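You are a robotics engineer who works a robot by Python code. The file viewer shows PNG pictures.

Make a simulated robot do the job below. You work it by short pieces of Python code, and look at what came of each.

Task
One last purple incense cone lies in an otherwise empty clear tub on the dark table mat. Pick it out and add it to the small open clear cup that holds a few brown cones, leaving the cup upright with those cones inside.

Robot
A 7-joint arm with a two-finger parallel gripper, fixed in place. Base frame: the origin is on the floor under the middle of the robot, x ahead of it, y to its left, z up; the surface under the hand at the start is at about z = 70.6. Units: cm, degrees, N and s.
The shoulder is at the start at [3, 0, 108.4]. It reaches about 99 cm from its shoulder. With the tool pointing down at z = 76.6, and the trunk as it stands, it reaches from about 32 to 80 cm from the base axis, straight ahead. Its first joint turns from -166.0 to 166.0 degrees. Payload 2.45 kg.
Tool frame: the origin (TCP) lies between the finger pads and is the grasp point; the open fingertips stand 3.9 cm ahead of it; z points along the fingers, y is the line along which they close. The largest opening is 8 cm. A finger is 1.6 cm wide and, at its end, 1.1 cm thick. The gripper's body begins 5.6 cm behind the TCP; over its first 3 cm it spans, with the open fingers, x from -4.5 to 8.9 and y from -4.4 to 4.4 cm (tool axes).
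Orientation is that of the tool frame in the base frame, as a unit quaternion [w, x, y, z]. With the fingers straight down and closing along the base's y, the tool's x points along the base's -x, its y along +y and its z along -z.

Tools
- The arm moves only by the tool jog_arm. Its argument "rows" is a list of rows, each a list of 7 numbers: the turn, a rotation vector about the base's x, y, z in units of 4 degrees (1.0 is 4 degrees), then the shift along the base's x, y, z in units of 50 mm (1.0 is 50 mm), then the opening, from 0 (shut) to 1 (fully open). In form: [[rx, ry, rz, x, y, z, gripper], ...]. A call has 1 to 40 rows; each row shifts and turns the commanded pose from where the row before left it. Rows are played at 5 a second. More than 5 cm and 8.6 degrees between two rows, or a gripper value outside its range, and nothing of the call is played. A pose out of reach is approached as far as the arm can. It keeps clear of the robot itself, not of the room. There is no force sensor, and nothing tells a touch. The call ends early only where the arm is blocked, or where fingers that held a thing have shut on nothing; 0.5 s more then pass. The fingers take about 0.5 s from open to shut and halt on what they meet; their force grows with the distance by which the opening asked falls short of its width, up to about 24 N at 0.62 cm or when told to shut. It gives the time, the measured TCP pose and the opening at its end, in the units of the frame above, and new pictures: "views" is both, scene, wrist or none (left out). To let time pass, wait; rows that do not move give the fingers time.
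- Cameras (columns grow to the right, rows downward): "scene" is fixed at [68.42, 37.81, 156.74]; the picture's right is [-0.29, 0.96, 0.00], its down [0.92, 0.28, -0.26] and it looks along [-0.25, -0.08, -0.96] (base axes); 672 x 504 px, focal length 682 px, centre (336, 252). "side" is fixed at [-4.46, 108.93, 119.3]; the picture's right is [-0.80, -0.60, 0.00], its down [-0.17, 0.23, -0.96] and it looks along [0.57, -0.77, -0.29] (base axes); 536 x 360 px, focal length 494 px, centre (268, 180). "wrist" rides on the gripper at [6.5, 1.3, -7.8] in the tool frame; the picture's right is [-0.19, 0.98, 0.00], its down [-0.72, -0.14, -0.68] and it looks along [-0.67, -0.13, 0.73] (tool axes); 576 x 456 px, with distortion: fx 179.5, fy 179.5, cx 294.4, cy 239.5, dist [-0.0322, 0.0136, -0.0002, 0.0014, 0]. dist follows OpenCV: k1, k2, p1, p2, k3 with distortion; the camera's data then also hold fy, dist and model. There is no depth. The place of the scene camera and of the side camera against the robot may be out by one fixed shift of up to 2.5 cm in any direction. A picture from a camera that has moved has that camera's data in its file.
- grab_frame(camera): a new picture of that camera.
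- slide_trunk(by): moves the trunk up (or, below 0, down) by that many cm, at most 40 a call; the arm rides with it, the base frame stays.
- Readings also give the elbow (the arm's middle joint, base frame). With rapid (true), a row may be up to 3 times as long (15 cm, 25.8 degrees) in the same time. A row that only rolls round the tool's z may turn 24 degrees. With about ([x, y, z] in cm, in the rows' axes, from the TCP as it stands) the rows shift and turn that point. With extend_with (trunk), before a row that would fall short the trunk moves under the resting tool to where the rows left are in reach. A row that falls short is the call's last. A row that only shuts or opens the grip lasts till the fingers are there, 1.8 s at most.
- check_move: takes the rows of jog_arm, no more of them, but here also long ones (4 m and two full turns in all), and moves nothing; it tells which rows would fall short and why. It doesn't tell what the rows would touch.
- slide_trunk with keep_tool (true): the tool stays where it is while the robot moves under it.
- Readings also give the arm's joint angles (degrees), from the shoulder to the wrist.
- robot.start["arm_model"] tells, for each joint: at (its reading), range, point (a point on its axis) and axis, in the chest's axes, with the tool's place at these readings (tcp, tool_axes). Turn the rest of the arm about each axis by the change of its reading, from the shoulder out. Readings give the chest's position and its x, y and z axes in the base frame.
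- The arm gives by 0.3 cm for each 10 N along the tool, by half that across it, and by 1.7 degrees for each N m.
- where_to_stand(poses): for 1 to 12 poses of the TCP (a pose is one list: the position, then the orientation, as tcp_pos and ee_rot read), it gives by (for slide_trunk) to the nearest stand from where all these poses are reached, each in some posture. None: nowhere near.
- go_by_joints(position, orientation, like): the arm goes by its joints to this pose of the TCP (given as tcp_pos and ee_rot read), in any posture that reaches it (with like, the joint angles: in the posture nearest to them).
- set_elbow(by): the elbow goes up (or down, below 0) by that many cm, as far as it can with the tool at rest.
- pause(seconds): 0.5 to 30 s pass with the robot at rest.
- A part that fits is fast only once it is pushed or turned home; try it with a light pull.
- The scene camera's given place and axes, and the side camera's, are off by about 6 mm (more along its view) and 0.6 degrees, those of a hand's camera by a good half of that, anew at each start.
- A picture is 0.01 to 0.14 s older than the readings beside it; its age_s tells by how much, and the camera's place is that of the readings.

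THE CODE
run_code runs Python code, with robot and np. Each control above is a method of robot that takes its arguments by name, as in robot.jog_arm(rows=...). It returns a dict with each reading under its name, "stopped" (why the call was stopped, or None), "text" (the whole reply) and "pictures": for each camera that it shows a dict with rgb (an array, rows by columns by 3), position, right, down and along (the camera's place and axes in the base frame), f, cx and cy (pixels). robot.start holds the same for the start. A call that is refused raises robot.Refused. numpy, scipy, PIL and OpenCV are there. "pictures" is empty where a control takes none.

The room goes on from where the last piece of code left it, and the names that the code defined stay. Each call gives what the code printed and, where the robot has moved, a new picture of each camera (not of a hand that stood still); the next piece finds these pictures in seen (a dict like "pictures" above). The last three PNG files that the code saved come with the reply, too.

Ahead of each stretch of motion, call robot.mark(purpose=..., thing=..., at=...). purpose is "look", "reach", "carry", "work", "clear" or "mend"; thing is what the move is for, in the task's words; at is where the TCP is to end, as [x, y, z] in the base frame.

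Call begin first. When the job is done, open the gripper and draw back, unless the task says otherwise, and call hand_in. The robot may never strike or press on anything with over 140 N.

Request:
begin()

```text
The code runs in /workdir/runs/start0.
time_s: 0.0
tcp_pos: [57.45, 13.75, 97.11]
ee_rot: [0.0, 0.0, 1.0, 0.001]
finger_gap: 8.01
joint angles: [-10.5, 34.0, 5.1, 98.6, -3.8, 47.6, 17.2]
elbow: [28.39, 5.17, 139.8]
trunk travel left (down, up): [-11.3, 42.7]
chest position: [0.05, 0.04, 108.46]
chest axes: [[1.0, 0.0, -0.0003], [0.0, 1.0, -0.0001], [0.0003, 0.0001, 1.0]]
at 0 s; pictures: scene, wrist, side
```

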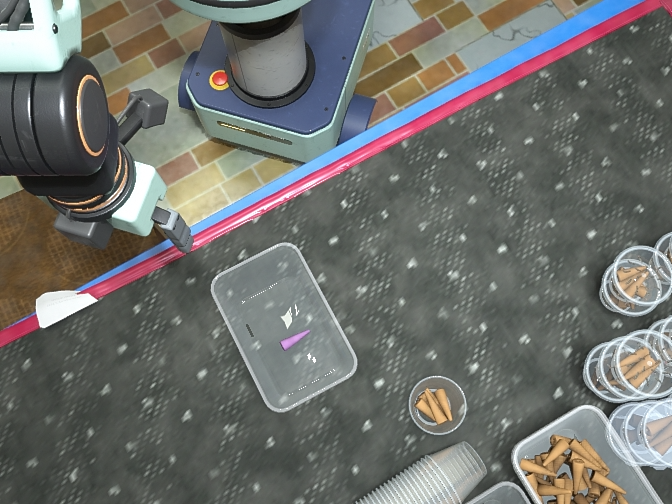

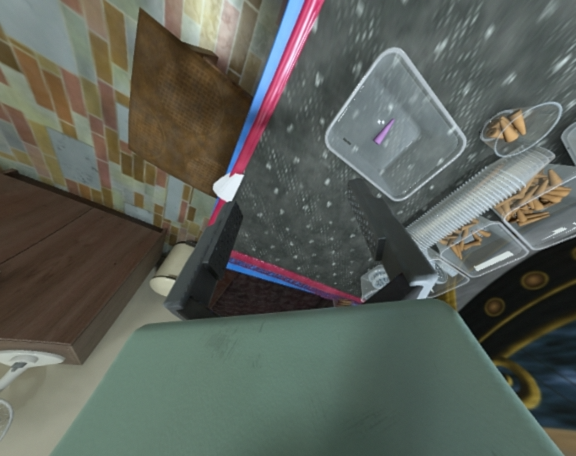

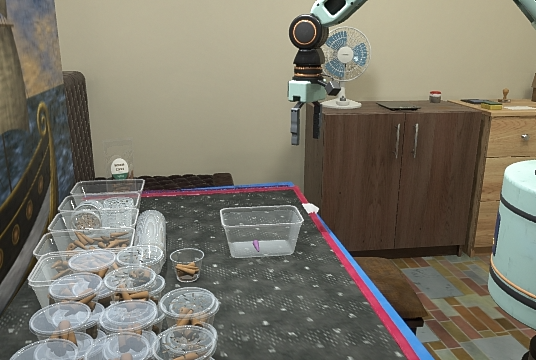

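```python
from PIL import Image
import cv2, os
S=robot.start
print(S.keys())
print(S['arm_model'])
for k,p in S['pictures'].items():
    print(k,{a:b for a,b in p.items() if a!='rgb'})
def crop(p,box,s,name):
    im=Image.fromarray(p['rgb']).crop(box)
    im=im.resize((im.width*s,im.height*s),Image.BICUBIC); im.save(name)
P=S['pictures']
crop(P['scene'],(190,220,490,460),4,'a.png')
crop(P['side'],(150,180,330,300),6,'b.png')
crop(P['wrist'],(310,30,576,230),4,'c.png')
```

```text
dict_keys(['stopped', 'text', 'time_s', 'tcp_pos', 'ee_rot', 'finger_gap', 'joint angles', 'elbow', 'trunk travel left (down, up)', 'chest position', 'chest axes', 'pictures', 'arm_model'])
{'at': [-10.46, 33.97, 5.06, 98.59, -3.84, 47.62, 17.24], 'range': [[-164.0, 164.0], [-84.0, 118.0], [-147.0, 147.0], [2.0, 147.0], [-164.0, 164.0], [-115.0, 115.0], [-172.0, 172.0]], 'point': [[2.97, -0.01, -17.28], [2.96, -0.01, 0.03], [9.65, 1.23, 10.12], [28.39, 5.04, 31.48], [39.46, 8.2, 26.31], [57.42, 13.78, 9.16], [57.42, 13.77, 2.16]], 'axis': [[0.0003, 0.0001, -1.0], [-0.1815, 0.9834, 0.0], [0.5492, 0.1014, 0.8295], [-0.2528, 0.9663, 0.0493], [0.7056, 0.219, -0.674], [-0.2965, 0.955, -0.0001], [0.0002, -0.0001, -1.0]], 'slides': [False, False, False, False, False, False, False], 'tcp': [57.43, 13.77, -11.21], 'tool_axes': [[-1.0, -0.0001, -0.0002], [-0.0001, 1.0, -0.0001], [0.0002, -0.0001, -1.0]]}
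scene {'position': array([ 68.42,  37.81, 156.74]), 'right': array([-0.2893,  0.9572,  0.    ]), 'down': array([ 0.9231,  0.279 , -0.2646]), 'along': array([-0.2532, -0.0765, -0.9644]), 'f': 682.3, 'cx': 336.0, 'cy': 252.0, 'age_s': 0.108}
wrist {'position': array([ 50.96,  15.3 , 105.03]), 'right': array([ 1.930e-01,  9.812e-01, -3.000e-04]), 'down': array([ 0.7182, -0.141 ,  0.6813]), 'along': array([ 0.6685, -0.1317, -0.732 ]), 'f': 179.5, 'cx': 294.4, 'cy': 239.5, 'fy': 179.5, 'dist': array([-0.0322,  0.0136, -0.0002,  0.0014,  0.    ]), 'model': 'radial', 'age_s': 0.09}
side {'position': array([ -4.46, 108.93, 119.3 ]), 'right': array([-0.8, -0.6,  0. ]), 'down': array([-0.1725,  0.2301, -0.9578]), 'along': array([ 0.5746, -0.7662, -0.2876]), 'f': 494.5, 'cx': 268.0, 'cy': 180.0, 'age_s': 0.098}
at 0 s; pictures: a.png, b.png, c.png
```

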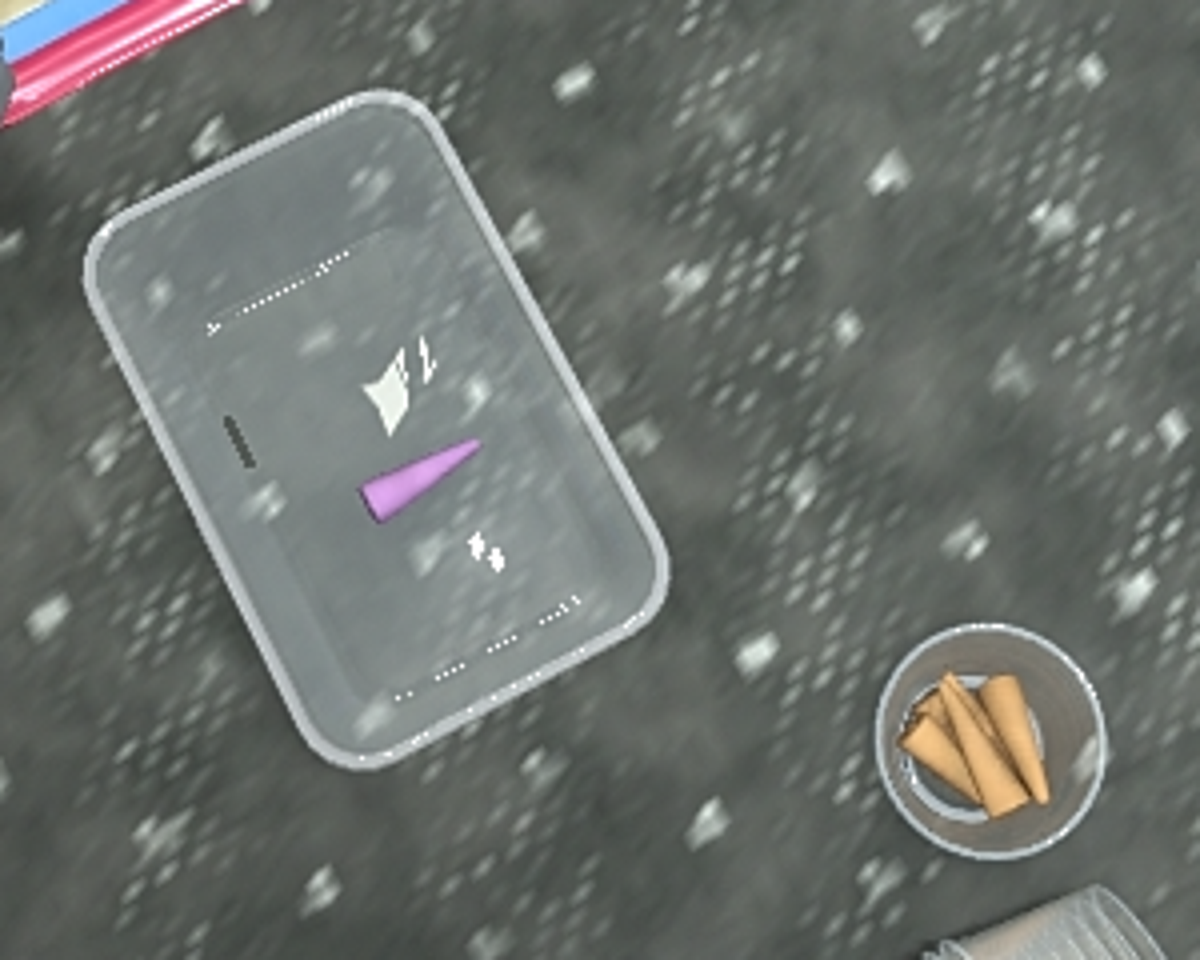

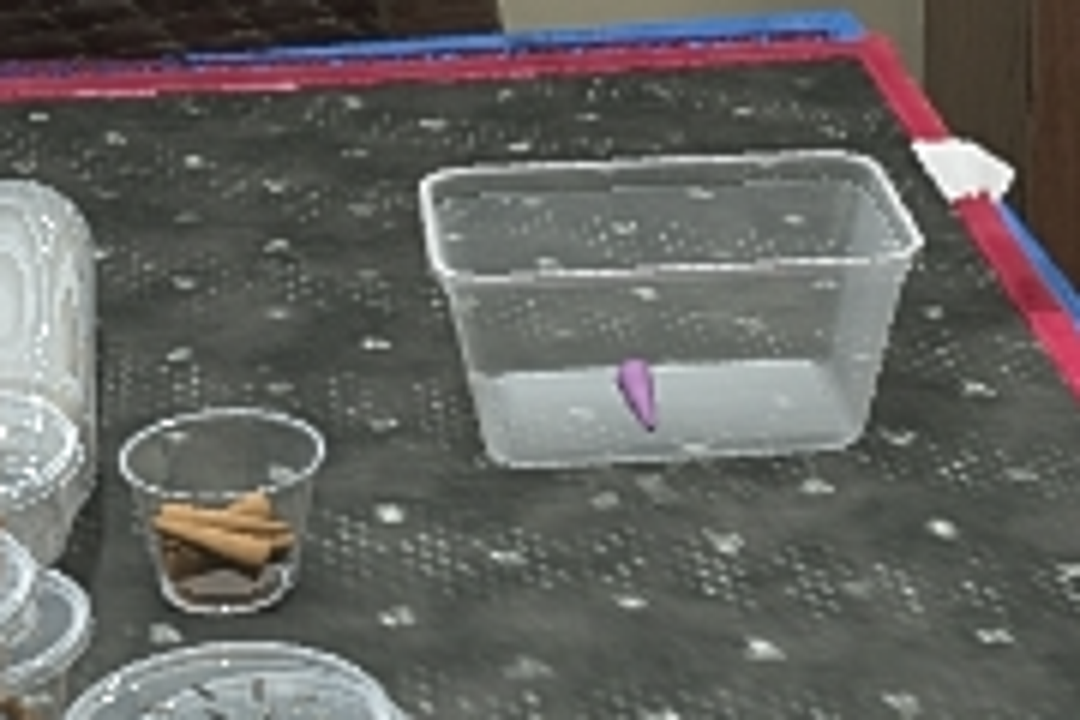

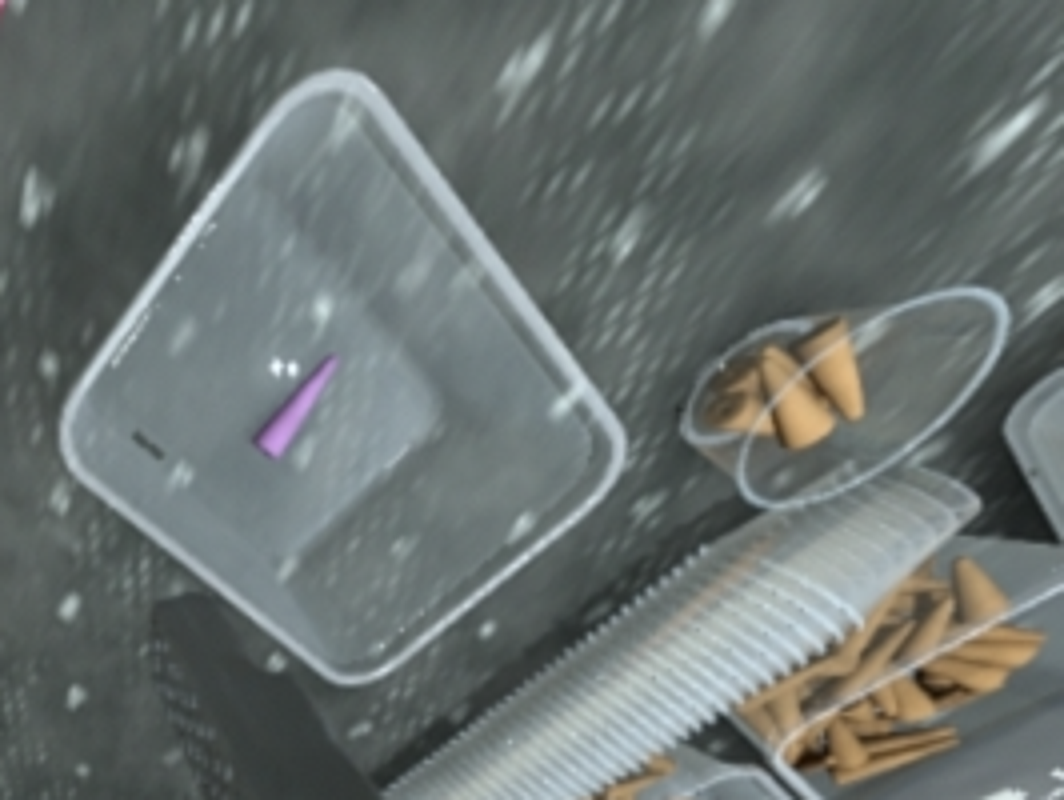

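```python
from scipy.spatial.transform import Rotation as Rot
np.set_printoptions(precision=2,suppress=True)
def ray(p,u,v):
    if 'dist' in p:
        K=np.array([[p['f'],0,p['cx']],[0,p['fy'],p['cy']],[0,0,1.]])
        x,y=cv2.undistortPointsIter(np.array([[[u,v]]],float),K,np.array(p['dist'],float),None,None,(3,100,1e-9))[0,0]
    else: x,y=(u-p['cx'])/p['f'],(v-p['cy'])/p['f']
    d=np.array(p['along'])+x*np.array(p['right'])+y*np.array(p['down'])
    return np.array(p['position'],float),d/np.linalg.norm(d)
def onz(p,u,v,z):
    o,d=ray(p,u,v); return o+d*(z-o[2])/d[2]
def proj(p,X):
    X=np.atleast_2d(X)-p['position']; c=np.stack([X@p['right'],X@p['down'],X@p['along']],1)
    K=np.array([[p['f'],0,p['cx']],[0,p.get('fy',p['f']),p['cy']],[0,0,1.]])
    return cv2.projectPoints(c,np.zeros(3),np.zeros(3),K,np.array(p.get('dist',np.zeros(5)),float))[0][:,0]
def tri(rs):
    A=np.zeros((3,3));b=np.zeros(3)
    for o,d in rs:
        M=np.eye(3)-np.outer(d,d);A+=M;b+=M@o
    X=np.linalg.solve(A,b)
    return X,[round(float(np.linalg.norm(np.cross(X-o,d))),2) for o,d in rs]
sc=lambda x,y:(190+x/4-.5,220+y/4-.5)
sd=lambda x,y:(150+x/6-.5,180+y/6-.5)
wr=lambda x,y:(310+x/4-.5,30+y/4-.5)
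pts={'tip':((482,442),(651,430),(335,354)),'base':((369,505),(634,372),(264,450)),'cuprim':((991,741),(222,452),(880,395)),'cupbot':((971,747),(228,582),(765,385))}
for k,(a,b,c) in pts.items():
    rs=[ray(P['scene'],*sc(*a)),ray(P['side'],*sd(*b)),ray(P['wrist'],*wr(*c))]
    print(k,tri(rs),tri(rs[:2]))
    for z in (71.1,): print('   ',onz(P['scene'],*sc(*a),z),onz(P['side'],*sd(*b),z),onz(P['wrist'],*wr(*c),z))
corn={'A':((95,235),(862,155),(65,445)),'B':((410,98),(920,250),(345,72)),'C':((662,600),(445,275),(622,450)),'D':((335,762),(425,178),(345,683))}
for k,(a,b,c) in corn.items():
    rs=[ray(P['scene'],*sc(*a)),ray(P['side'],*sd(*b)),ray(P['wrist'],*wr(*c))]
    print(k,tri(rs),tri(rs[:2]))
    for z in (78,): print('   ',onz(P['scene'],*sc(*a),z),onz(P['side'],*sd(*b),z),onz(P['wrist'],*wr(*c),z))
crop(P['scene'],(0,80,240,280),5,'a.png')
crop(P['side'],(270,60,360,160),9,'b.png')
T=np.array(S['tcp_pos'])
for cam in ('scene','side','wrist'):
    print(cam,proj(P[cam],[T+[0,4.55,-3.9],T+[0,-4.55,-3.9]]))
```

```text
tip (array([57.7 , 30.02, 72.57]), [1.25, 0.19, 1.24]) (array([56.88, 30.94, 73.23]), [0.09, 0.09])
    [56.65 30.83 71.1 ] [59.66 27.25 71.1 ] [58.95 29.79 71.1 ]
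base (array([60.53, 27.39, 73.28]), [1.15, 0.14, 1.14]) (array([59.78, 28.27, 73.81]), [0.1, 0.1])
    [59.57 28.03 71.1 ] [63.55 23.37 71.1 ] [62.06 27.37 71.1 ]
cuprim (array([62.17, 47.03, 76.6 ]), [1.09, 0.32, 1.05]) (array([61.46, 47.7 , 77.41]), [0.04, 0.04])
    [60.93 48.52 71.1 ] [71.35 38.45 71.1 ] [64.91 51.78 71.1 ]
cupbot (array([62.28, 47.09, 72.08]), [1.19, 0.15, 1.18]) (array([61.41, 47.76, 72.75]), [0.02, 0.02])
    [61.29 47.98 71.1 ] [63.72 45.58 71.1 ] [63.51 47.14 71.1 ]
A (array([56.38, 18.51, 80.7 ]), [1.15, 0.38, 1.36]) (array([55.52, 19.27, 80.84]), [0.01, 0.01])
    [55.04 18.58 78.  ] [59.95 12.64 78.  ] [58.36 18.2  78.  ]
B (array([49.61, 25.64, 80.2 ]), [1.15, 0.77, 1.41]) (array([48.69, 26.36, 80.66]), [0.38, 0.38])
    [48.32 26.22 78.  ] [52.19 20.19 78.  ] [50.93 25.99 78.  ]
C (array([61.2 , 36.83, 79.71]), [1.03, 0.43, 0.99]) (array([60.66, 37.63, 80.55]), [0.06, 0.06])
    [60.45 37.67 78.  ] [64.9  32.88 78.  ] [62.14 37.06 78.  ]
D (array([68.32, 29.5 , 79.81]), [1.18, 0.5, 1.15]) (array([67.62, 30.54, 80.57]), [0.22, 0.22])
    [67.43 30.14 78.  ] [72.54 25.54 78.  ] [69.95 29.32 78.  ]
scene [[174.62 264.91]
 [ 86.59 238.62]]
side [[289.32 151.24]
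 [310.67 144.25]]
wrist [[354.01 185.4 ]
 [233.23 206.73]]
at 0 s; pictures: a.png, b.png
```

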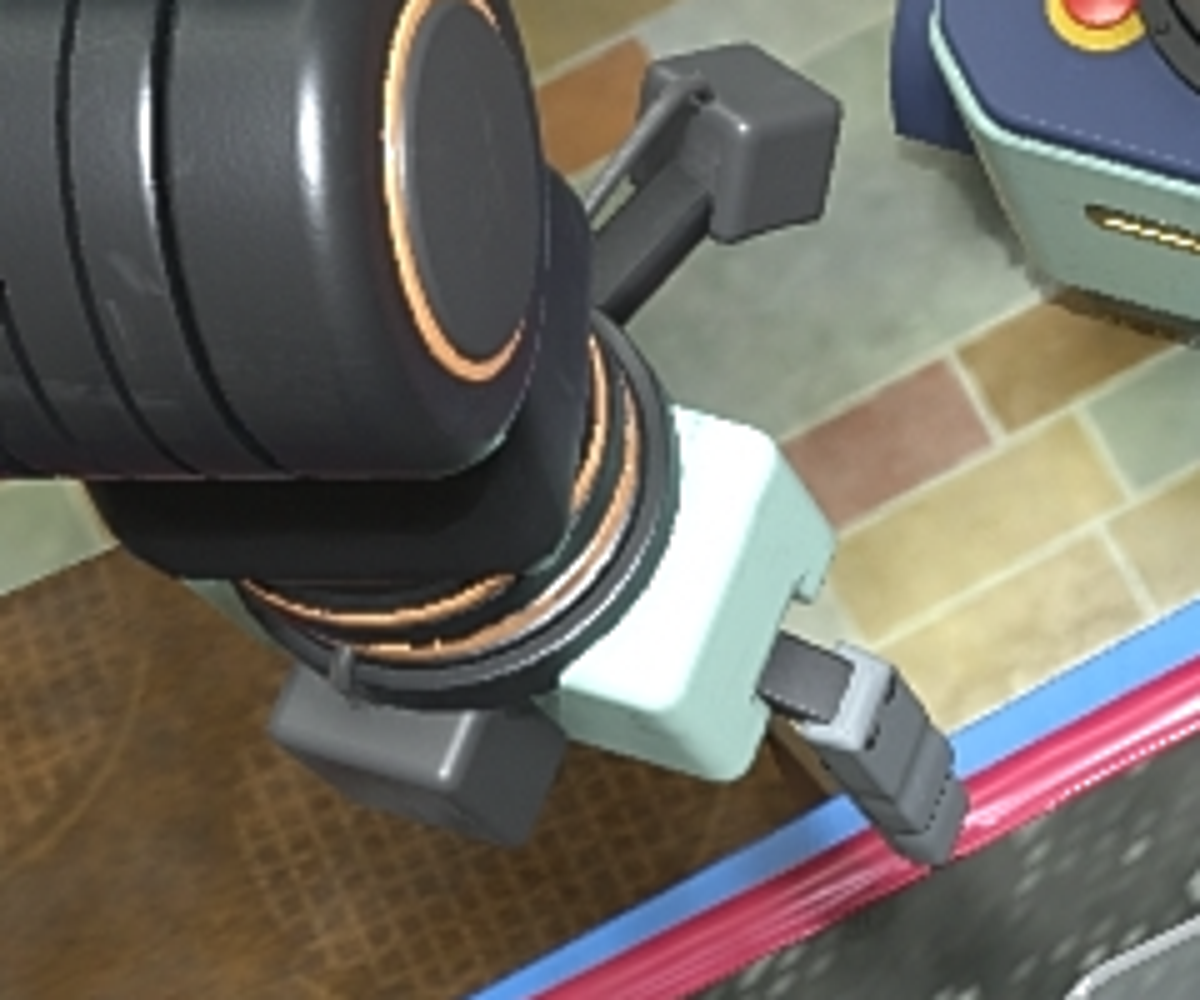

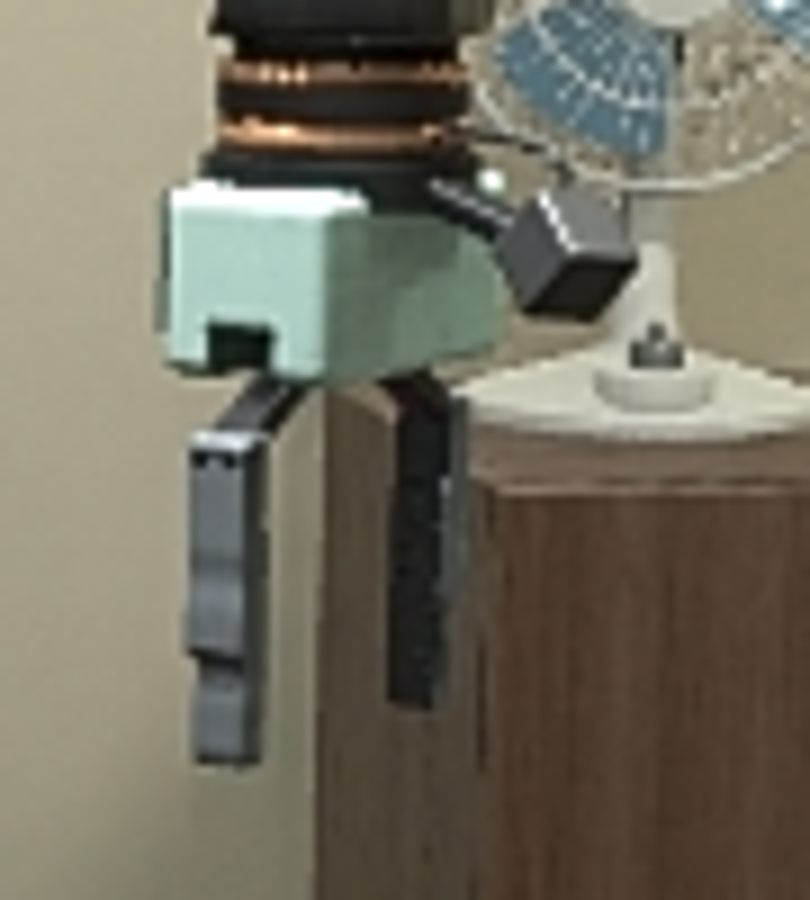

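```python
from scipy.optimize import least_squares
print(tri([ray(P['scene'],186-.5,245.5-.5),ray(P['side'],295.2-.5,144.7-.5)]), T+[0,4.55,-3.9])
def adj(p,dt,dr):
    q=dict(p);R=Rot.from_rotvec(np.radians(dr))
    q['position']=p['position']+dt
    for k in('right','down','along'): q[k]=R.apply(p[k])
    return q
obs={**pts,**corn}
names=list(obs)
def unpack(x):
    sh=x[:3]
    return {'scene':adj(P['scene'],sh+x[3:6],x[6:9]),'side':adj(P['side'],sh+x[9:12],x[12:15]),'wrist':adj(P['wrist'],x[15:18],x[18:21])},x[21:].reshape(-1,3)
def res(x):
    C,X=unpack(x);r=[x[:3]/2,x[3:6]/.4,x[6:9]/.4,x[9:12]/.4,x[12:15]/.4,x[15:18]/.2,x[18:21]/.25]
    for n,Xi in zip(names,X):
        s=0.5 if n in('tip','base') else 2.5
        a,b,c=obs[n]
        r+=[(proj(C['scene'],Xi)[0]-sc(*a))/s,(proj(C['side'],Xi)[0]-sd(*b))/s,(proj(C['wrist'],Xi)[0]-wr(*c))/s]
    r+=[(proj(C['side'],T+[0,4.55,-3.9])[0]-[294.7,144.0])/.7,(proj(C['side'],T+[0,-4.55,-3.9])[0]-[315.8,137.8])/.7,(proj(C['scene'],T+[0,4.55,-3.9])[0]-[185,245])/2.5]
    return np.concatenate(r)
x0=np.concatenate([np.zeros(21)]+[tri([ray(P['scene'],*sc(*obs[n][0])),ray(P['side'],*sd(*obs[n][1]))])[0] for n in names])
sol=least_squares(res,x0);C,X=unpack(sol.x)
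print(sol.cost,sol.x[:21])
for n,Xi in zip(names,X):print(n,Xi)
crop(P['wrist'],(140,150,460,340),4,'c.png')
```

```text
(array([55.59, 19.13, 95.2 ]), [0.13, 0.13]) [57.45 18.3  93.21]
7.673173089579932 [ 1.66 -0.45 -1.31  0.04 -0.03  0.09 -0.23 -0.19  0.25  0.02  0.02 -0.14
  0.18  0.15  0.01 -0.08  0.12 -0.03  0.1   0.09 -0.06]
tip [58.83 30.02 71.03]
base [61.76 27.36 71.62]
cuprim [63.14 47.15 75.57]
cupbot [63.28 47.14 71.01]
A [57.67 18.26 79.05]
B [50.76 25.7  78.86]
C [62.28 36.99 78.37]
D [69.56 29.47 78.29]
at 0 s; pictures: c.png
```

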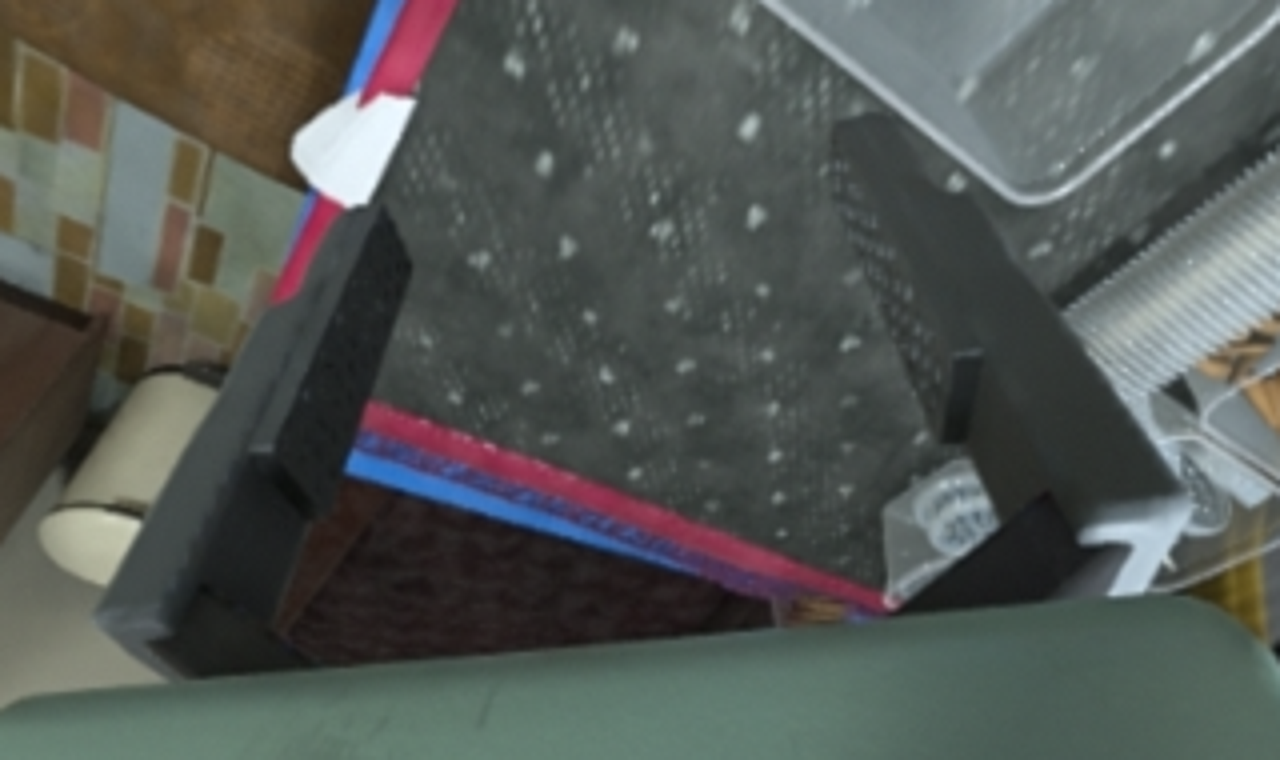

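```python
cur={'p':T.copy(),'yaw':0.,'g':1.}
def ease(t): return t*t*(3-2*t)
def mkrows(p,yaw=None,g=None,n=10):
    p=np.array(p,float);yaw=cur['yaw'] if yaw is None else yaw;g=cur['g'] if g is None else g
    s=ease(np.linspace(0,1,n+1));rows=[]
    for i in range(n):
        d=s[i+1]-s[i]
        rows.append([0,0,(yaw-cur['yaw'])*d/4,*((p-cur['p'])*d/5),cur['g']+(g-cur['g'])*s[i+1]])
    return [[float(v) for v in r] for r in rows],dict(p=p,yaw=yaw,g=g)
def go(p,yaw=None,g=None,n=10):
    rows,new=mkrows(p,yaw,g,n)
    r=robot.jog_arm(rows=rows);cur.update(new);print(r['text']);return r
rows,_=mkrows([60.7,28.3,85],-42,0.4,10)
print(robot.check_move(rows=rows+[[0,0,0,0,0,-1.9,.4],[0,0,0,0,0,2.2,.4],[0,0,0,.5,3.8,0,.4],[0,0,0,0,0,-1.4,.4]])['text'])
```

```text
every row is in reach
at 0 s; pictures: scene, wrist, side
```

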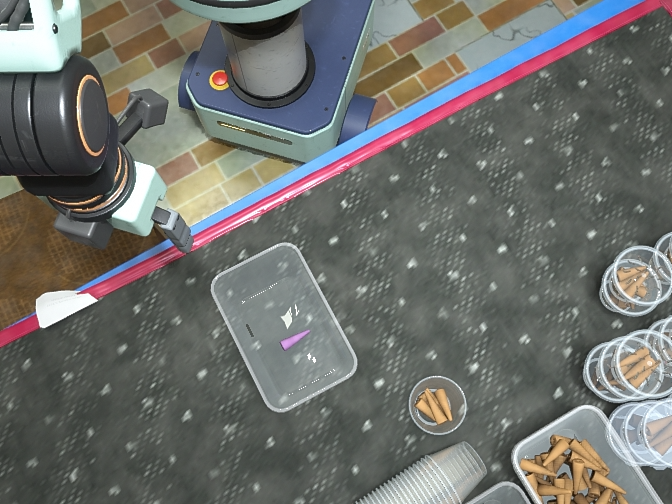

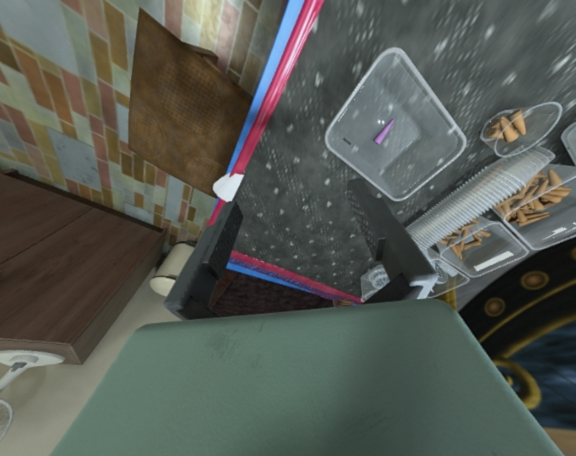

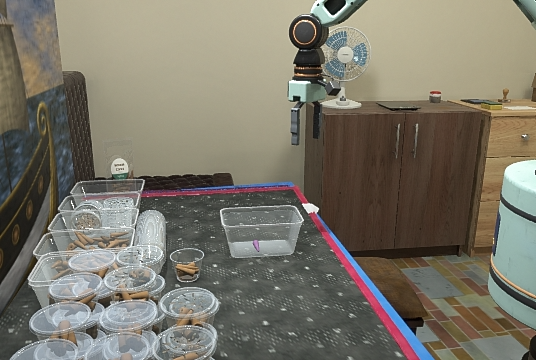

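```python
robot.mark(purpose="reach",thing="purple incense cone",at=[60.7,28.3,86])
r1=go([60.7,28.3,86],-42,0.375,10)
```

```text
time_s: 2.6
tcp_pos: [60.67, 28.38, 85.98]
ee_rot: [0.001, 0.358, 0.934, 0.001]
finger_gap: 3.12
joint angles: [-29.6, 52.9, -5.4, 81.6, 5.9, 45.6, 64.1]
elbow: [33.35, 16.64, 129.77]
joints allow a turn about the tool's z of: [140.0, -280.0]
trunk travel left (down, up): [-11.3, 42.7]
chest position: [0.05, 0.05, 108.46]
chest axes: [[1.0, 0.0, -0.0004], [0.0, 1.0, -0.0002], [0.0004, 0.0002, 1.0]]
at 3 s; pictures: scene, wrist, side
```

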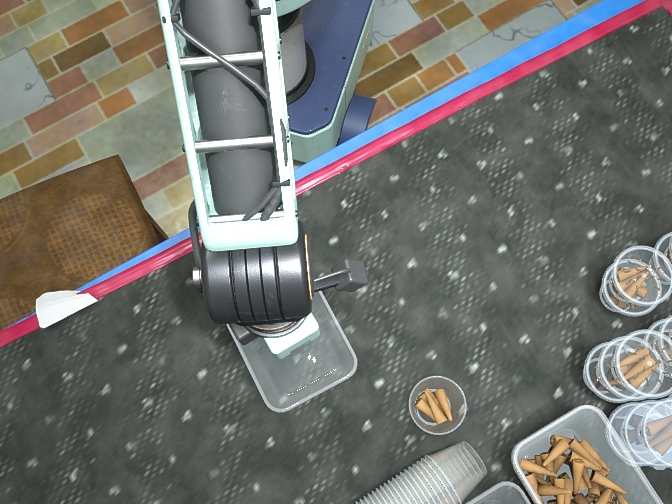

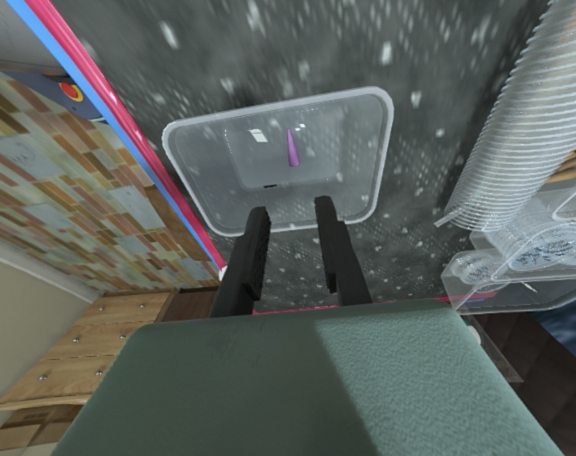

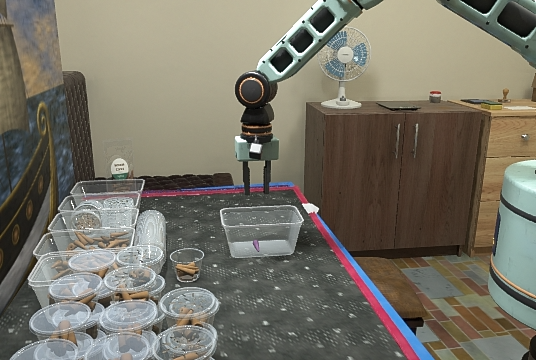

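```python
P1=dict(seen)
crop(P1['wrist'],(230,110,360,240),8,'a.png')
crop(P1['side'],(210,130,310,265),8,'b.png')
T1=np.array(r1['tcp_pos']);q=r1['ee_rot'];R1=Rot.from_quat([*q[1:],q[0]])
for z in(3.9,4.5,5):
    print(z,(proj(C['side'],[T1+R1.apply([.8,s*2.1,z]) for s in(1,-1)])+.5-[210,130])*8)
    print(z,(proj(P1['wrist'],[T1+R1.apply([x,s*1.56,z]) for s in(1,-1) for x in(.8,-.8)])+.5-[230,110])*8)
print((proj(P1['wrist'],X[:2])+.5-[230,110])*8)
```

```text
3.9 [[298.24 580.7 ]
 [450.69 571.13]]
3.9 [[673.52 583.55]
 [694.26 740.71]
 [328.1  647.1 ]
 [374.2  794.76]]
4.5 [[298.45 601.6 ]
 [450.65 591.89]]
4.5 [[668.33 553.85]
 [688.81 708.2 ]
 [334.56 616.19]
 [378.75 761.52]]
5 [[298.63 618.95]
 [450.62 609.13]]
5 [[664.27 530.63]
 [684.53 682.65]
 [339.64 591.96]
 [382.34 735.34]]
[[480.64 136.14]
 [532.48 435.84]]
at 3 s; pictures: a.png, b.png
```

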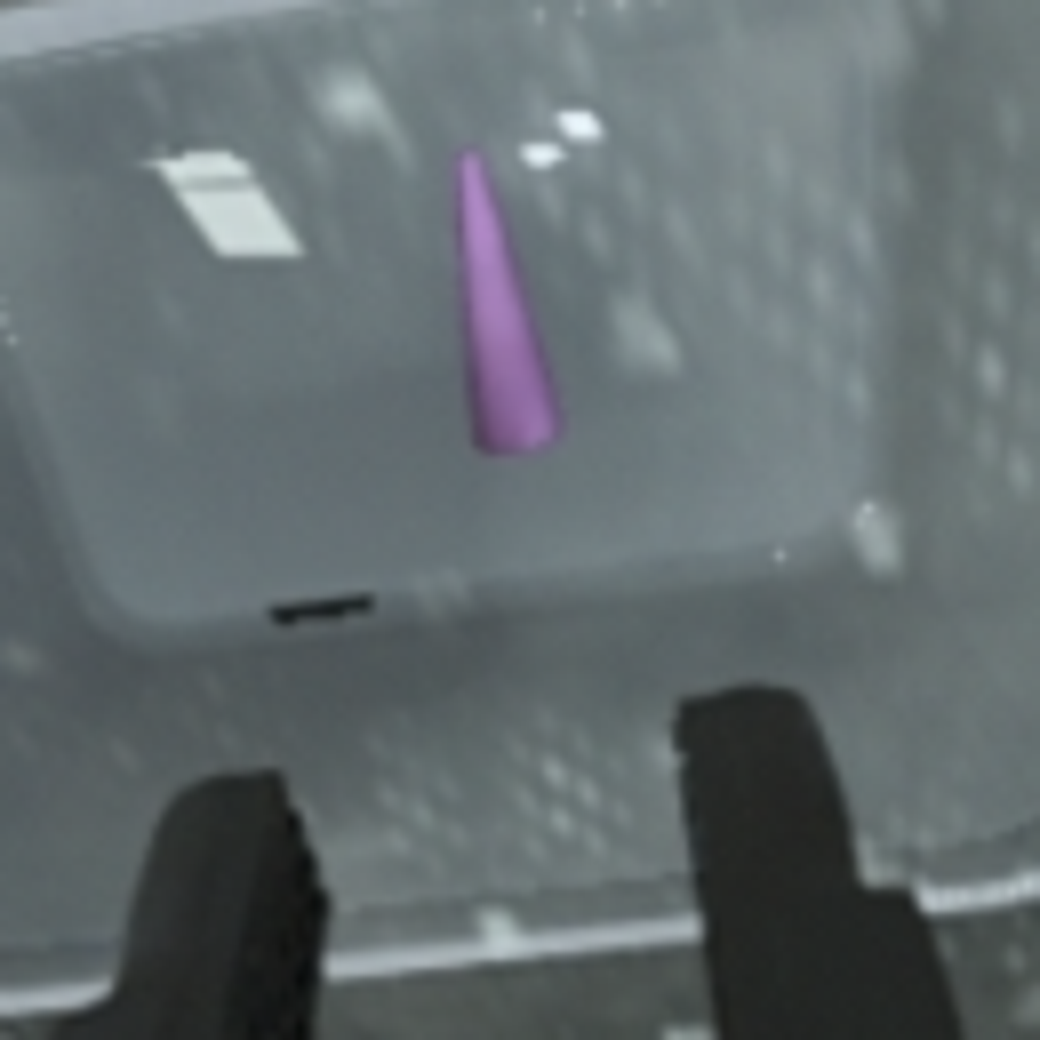

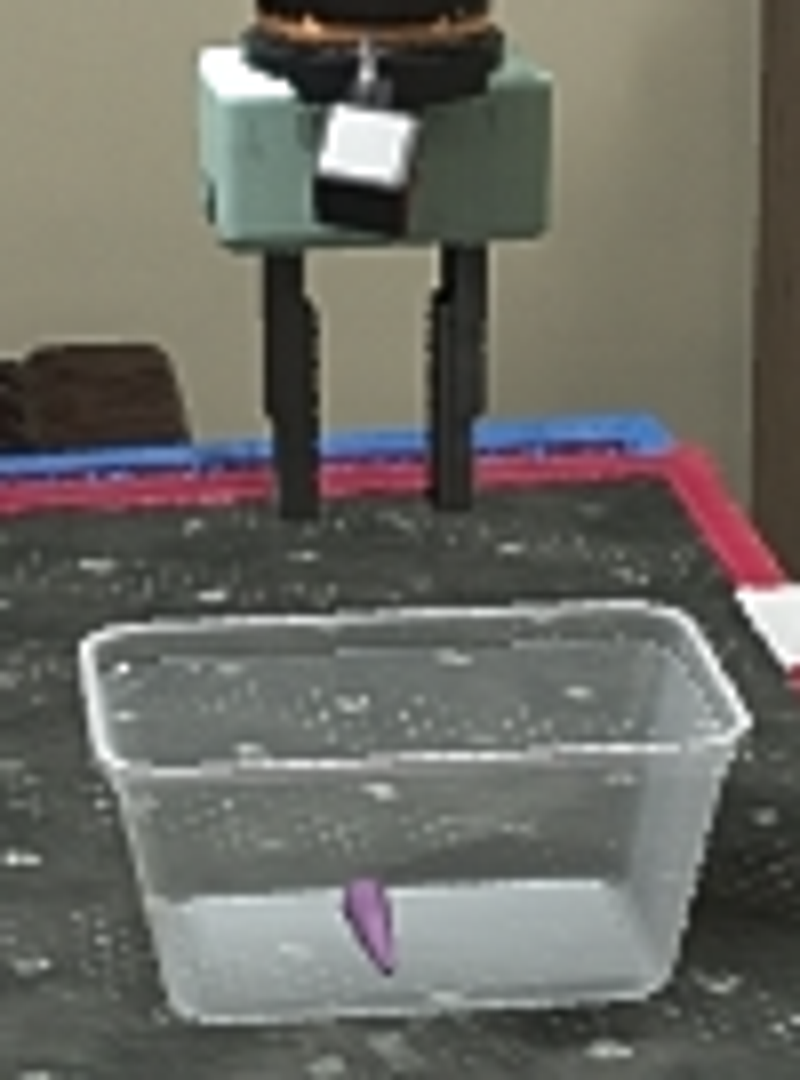

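```python
def toolcam(p,Tp,R):
    q=dict(p);q['position']=R.inv().apply(p['position']-Tp)
    for k in('right','down','along'):q[k]=R.inv().apply(p[k])
    return q
q=S['ee_rot'];R0=Rot.from_quat([*q[1:],q[0]])
W0=toolcam(P['wrist'],T,R0);W1=toolcam(P1['wrist'],T1,R1)
print(W0['position'],W1['position'],W0['along'],W1['along'])
def onax(p,u,v,ax,val):
    o,d=ray(p,u,v);return o+d*(val-o[ax])/d[ax]
for (u,v),s in(((680,703),1),((280,770),-1)):
    u,v=230+u/8-.5,110+v/8-.5
    print(onax(W1,u,v,0,.8),onax(W1,u,v,1,s*1.56))
for (u,v),s in(((836,122),1),((380,205),-1)):
    u,v=140+u/4-.5,150+v/4-.5
    print(onax(W0,u,v,0,.8),onax(W0,u,v,1,s*4))
S1=toolcam(C['side'],T1,R1);S0=toolcam(C['side'],T,R0)
for x in(5,6.5,8):print('cam low',onax(S1,210+400/8-.5,130+237/8-.5,0,x))
for y in(0,1.3,2.6):print('cam low0',onax(S0,270+540/9-.5,60+318/9-.5,1,y),onax(S0,270+595/9-.5,60+322/9-.5,1,y))
def avg(cam,n=6):
    ps=[robot.grab_frame(camera=cam)['pictures'][cam] for i in range(n)]
    p=dict(ps[-1]);p['rgb']=np.mean([x['rgb'] for x in ps],0).astype(np.uint8);return p
w1=avg('wrist');s1=avg('side')
def gam(p,g=.55):
    q=dict(p);q['rgb']=(255*(p['rgb']/255.)**g).astype(np.uint8);return q
crop(gam(w1),(190,180,400,330),6,'a.png')
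crop(gam(P['wrist']),(150,160,450,330),4,'b.png')
crop(gam(P['side']),(280,75,345,150),14,'c.png')
```

```text
[ 6.49  1.57 -7.92] [ 6.54  1.34 -7.92] [-0.67 -0.13  0.73] [-0.67 -0.13  0.73]
[0.8  1.45 1.89] [-4.59  1.56 11.11]
[ 0.8  -1.75  1.92] [ 1.16 -1.56  1.31]
[0.8  4.02 3.28] [0.84 4.   3.19]
[ 0.8  -3.93  3.25] [ 0.73 -4.    3.4 ]
cam low [ 5.    0.04 -6.67]
cam low [ 6.5   0.31 -7.06]
cam low [ 8.    0.58 -7.46]
cam low0 [ 5.88  0.   -7.09] [ 7.4   0.   -7.11]
cam low0 [ 6.63  1.3  -7.28] [ 8.12  1.3  -7.3 ]
cam low0 [ 7.37  2.6  -7.46] [ 8.84  2.6  -7.48]
at 3 s; pictures: a.png, b.png, c.png
```

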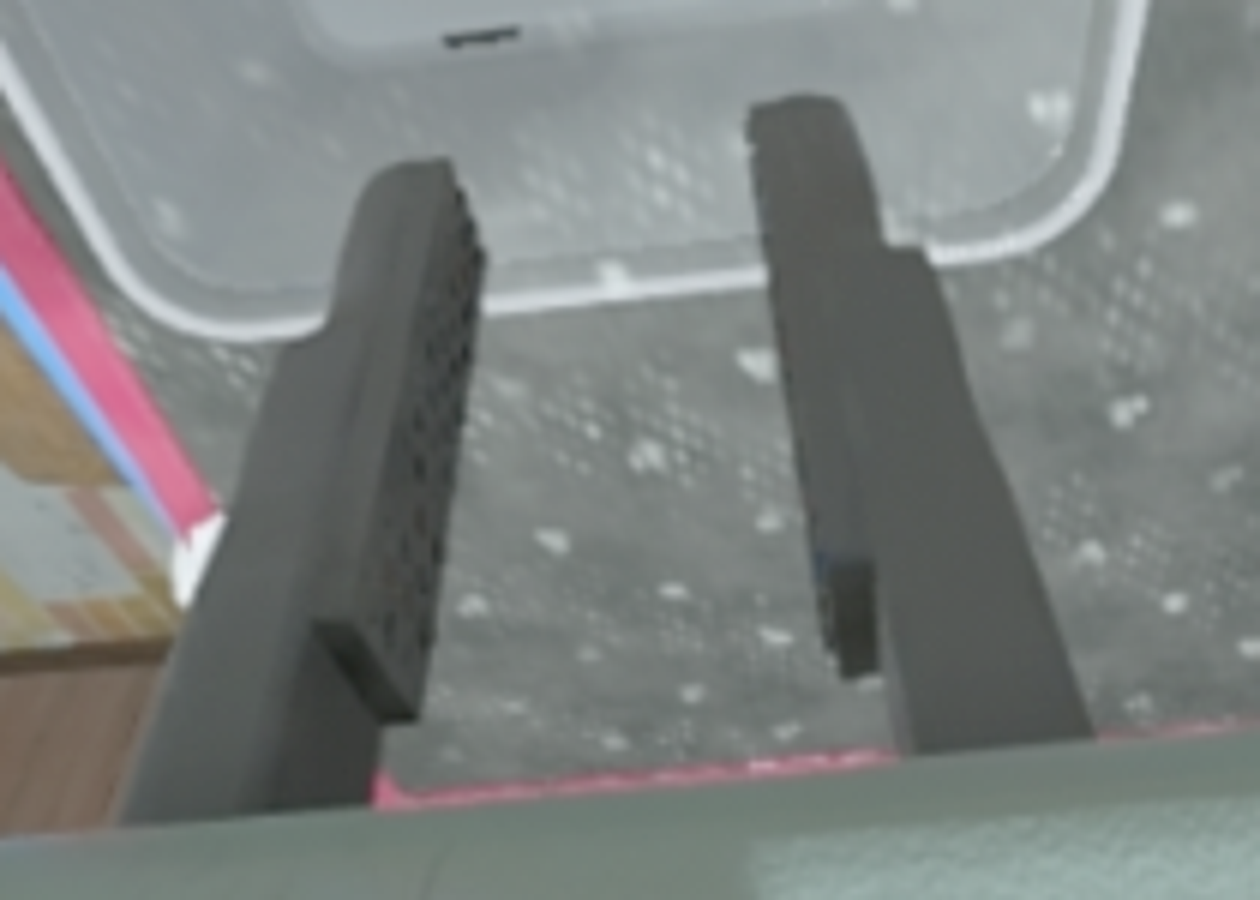

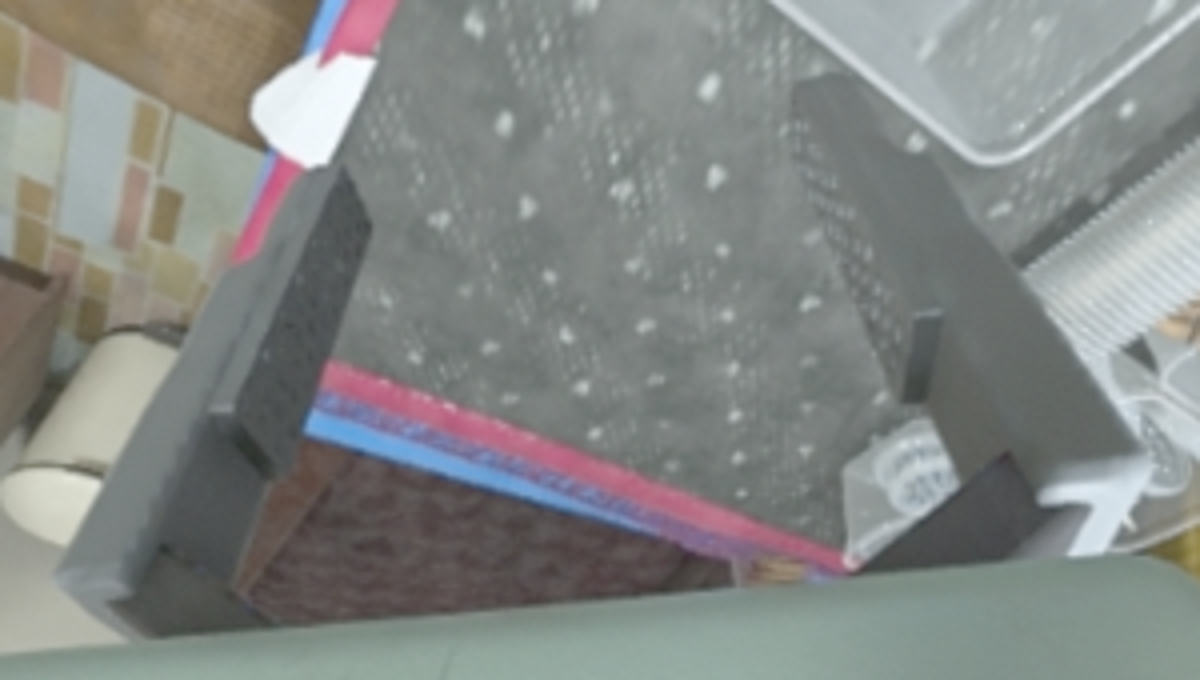

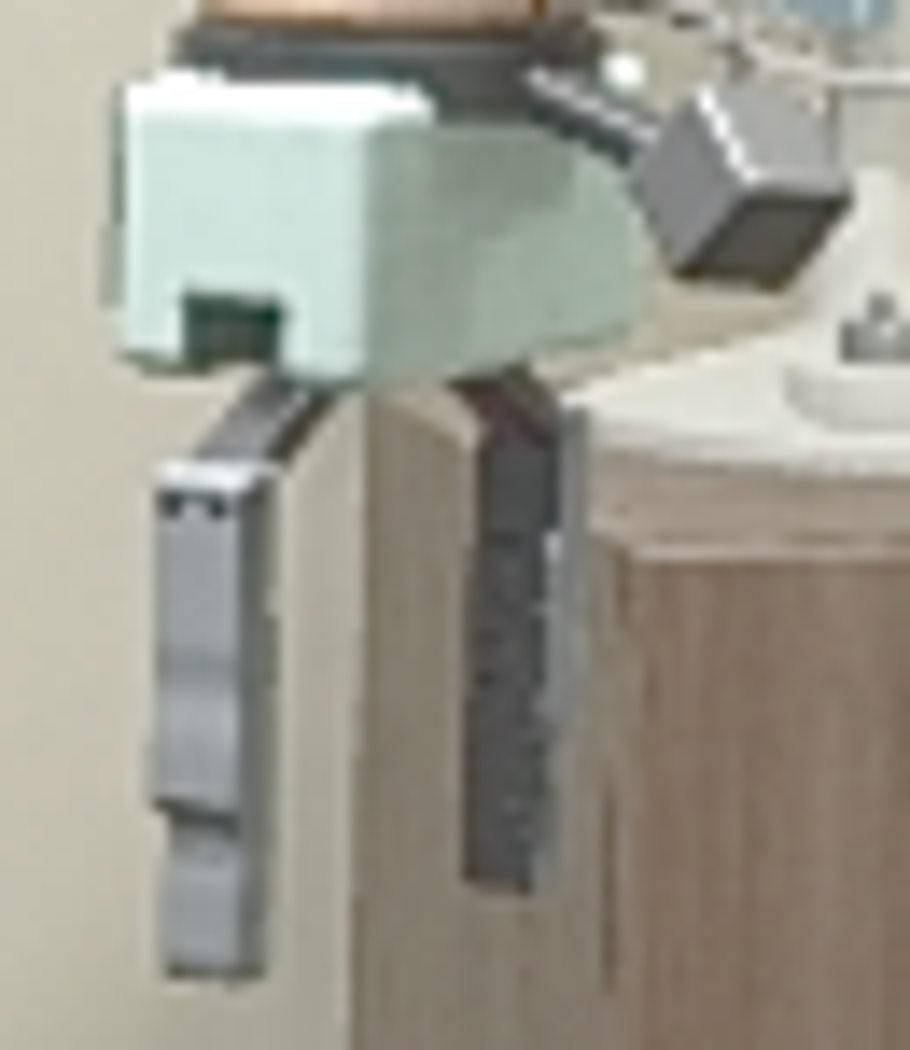

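```python
def ortho(p,z=70.6,x0=40,x1=85,y0=0,y1=60,r=.1):
    xs=np.arange(x0,x1,r);ys=np.arange(y0,y1,r);G=np.stack(np.meshgrid(xs,ys,indexing='ij'),-1).reshape(-1,2)
    G=np.c_[G,np.full(len(G),z)];uv=proj(p,G).reshape(len(xs),len(ys),2).astype(np.float32)
    return cv2.remap(p['rgb'],uv[...,0],uv[...,1],cv2.INTER_CUBIC)
cams={'scene':C['scene'],'w0':P['wrist'],'w1':w1,'side':{**C['side'],'rgb':s1['rgb']}}
O={k:ortho(p) for k,p in cams.items()}
Image.fromarray(np.vstack([np.hstack([O['scene'],O['w0']]),np.hstack([O['w1'],O['side']])])).save('a.png')
def hp(im,s=2):
    g=cv2.cvtColor(im,cv2.COLOR_RGB2GRAY).astype(np.float32);return cv2.GaussianBlur(g,(0,0),s)-cv2.GaussianBlur(g,(0,0),10)
H={k:hp(v) for k,v in O.items()}
from scipy.ndimage import maximum_filter
pk=np.argwhere((H['scene']==maximum_filter(H['scene'],15))&(H['scene']>35))
M=[]
for i,j in pk:
    if min(i,j)<30 or i>420 or j>570: continue
    pa=O['scene'][i-14:i+15,j-14:j+15].astype(float)
    if np.median(pa)>100 or (pa.mean(2)>150).mean()>.1 or np.abs(pa[...,0]-pa[...,2]).max()>30: continue
    t=H['scene'][i-12:i+13,j-12:j+13];Xw=np.array([40+i*.1,j*.1,70.6]);m={'scene':proj(cams['scene'],Xw)[0]}
    for k in('w0','w1','side'):
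        c=cv2.matchTemplate(H[k][i-24:i+25,j-24:j+25],t,cv2.TM_CCOEFF_NORMED);a,b=np.unravel_index(c.argmax(),c.shape)
        if c.max()>.85 and 0<a<24 and 0<b<24: m[k]=proj(cams[k],Xw+[(a-12)*.1,(b-12)*.1,0])[0]
    if len(m)>1:M.append((Xw,m))
print(len(M),{k:sum(k in m for _,m in M) for k in cams})
```

```text
22 {'scene': 22, 'w0': 17, 'w1': 12, 'side': 10}
at 3 s; pictures: a.png
```

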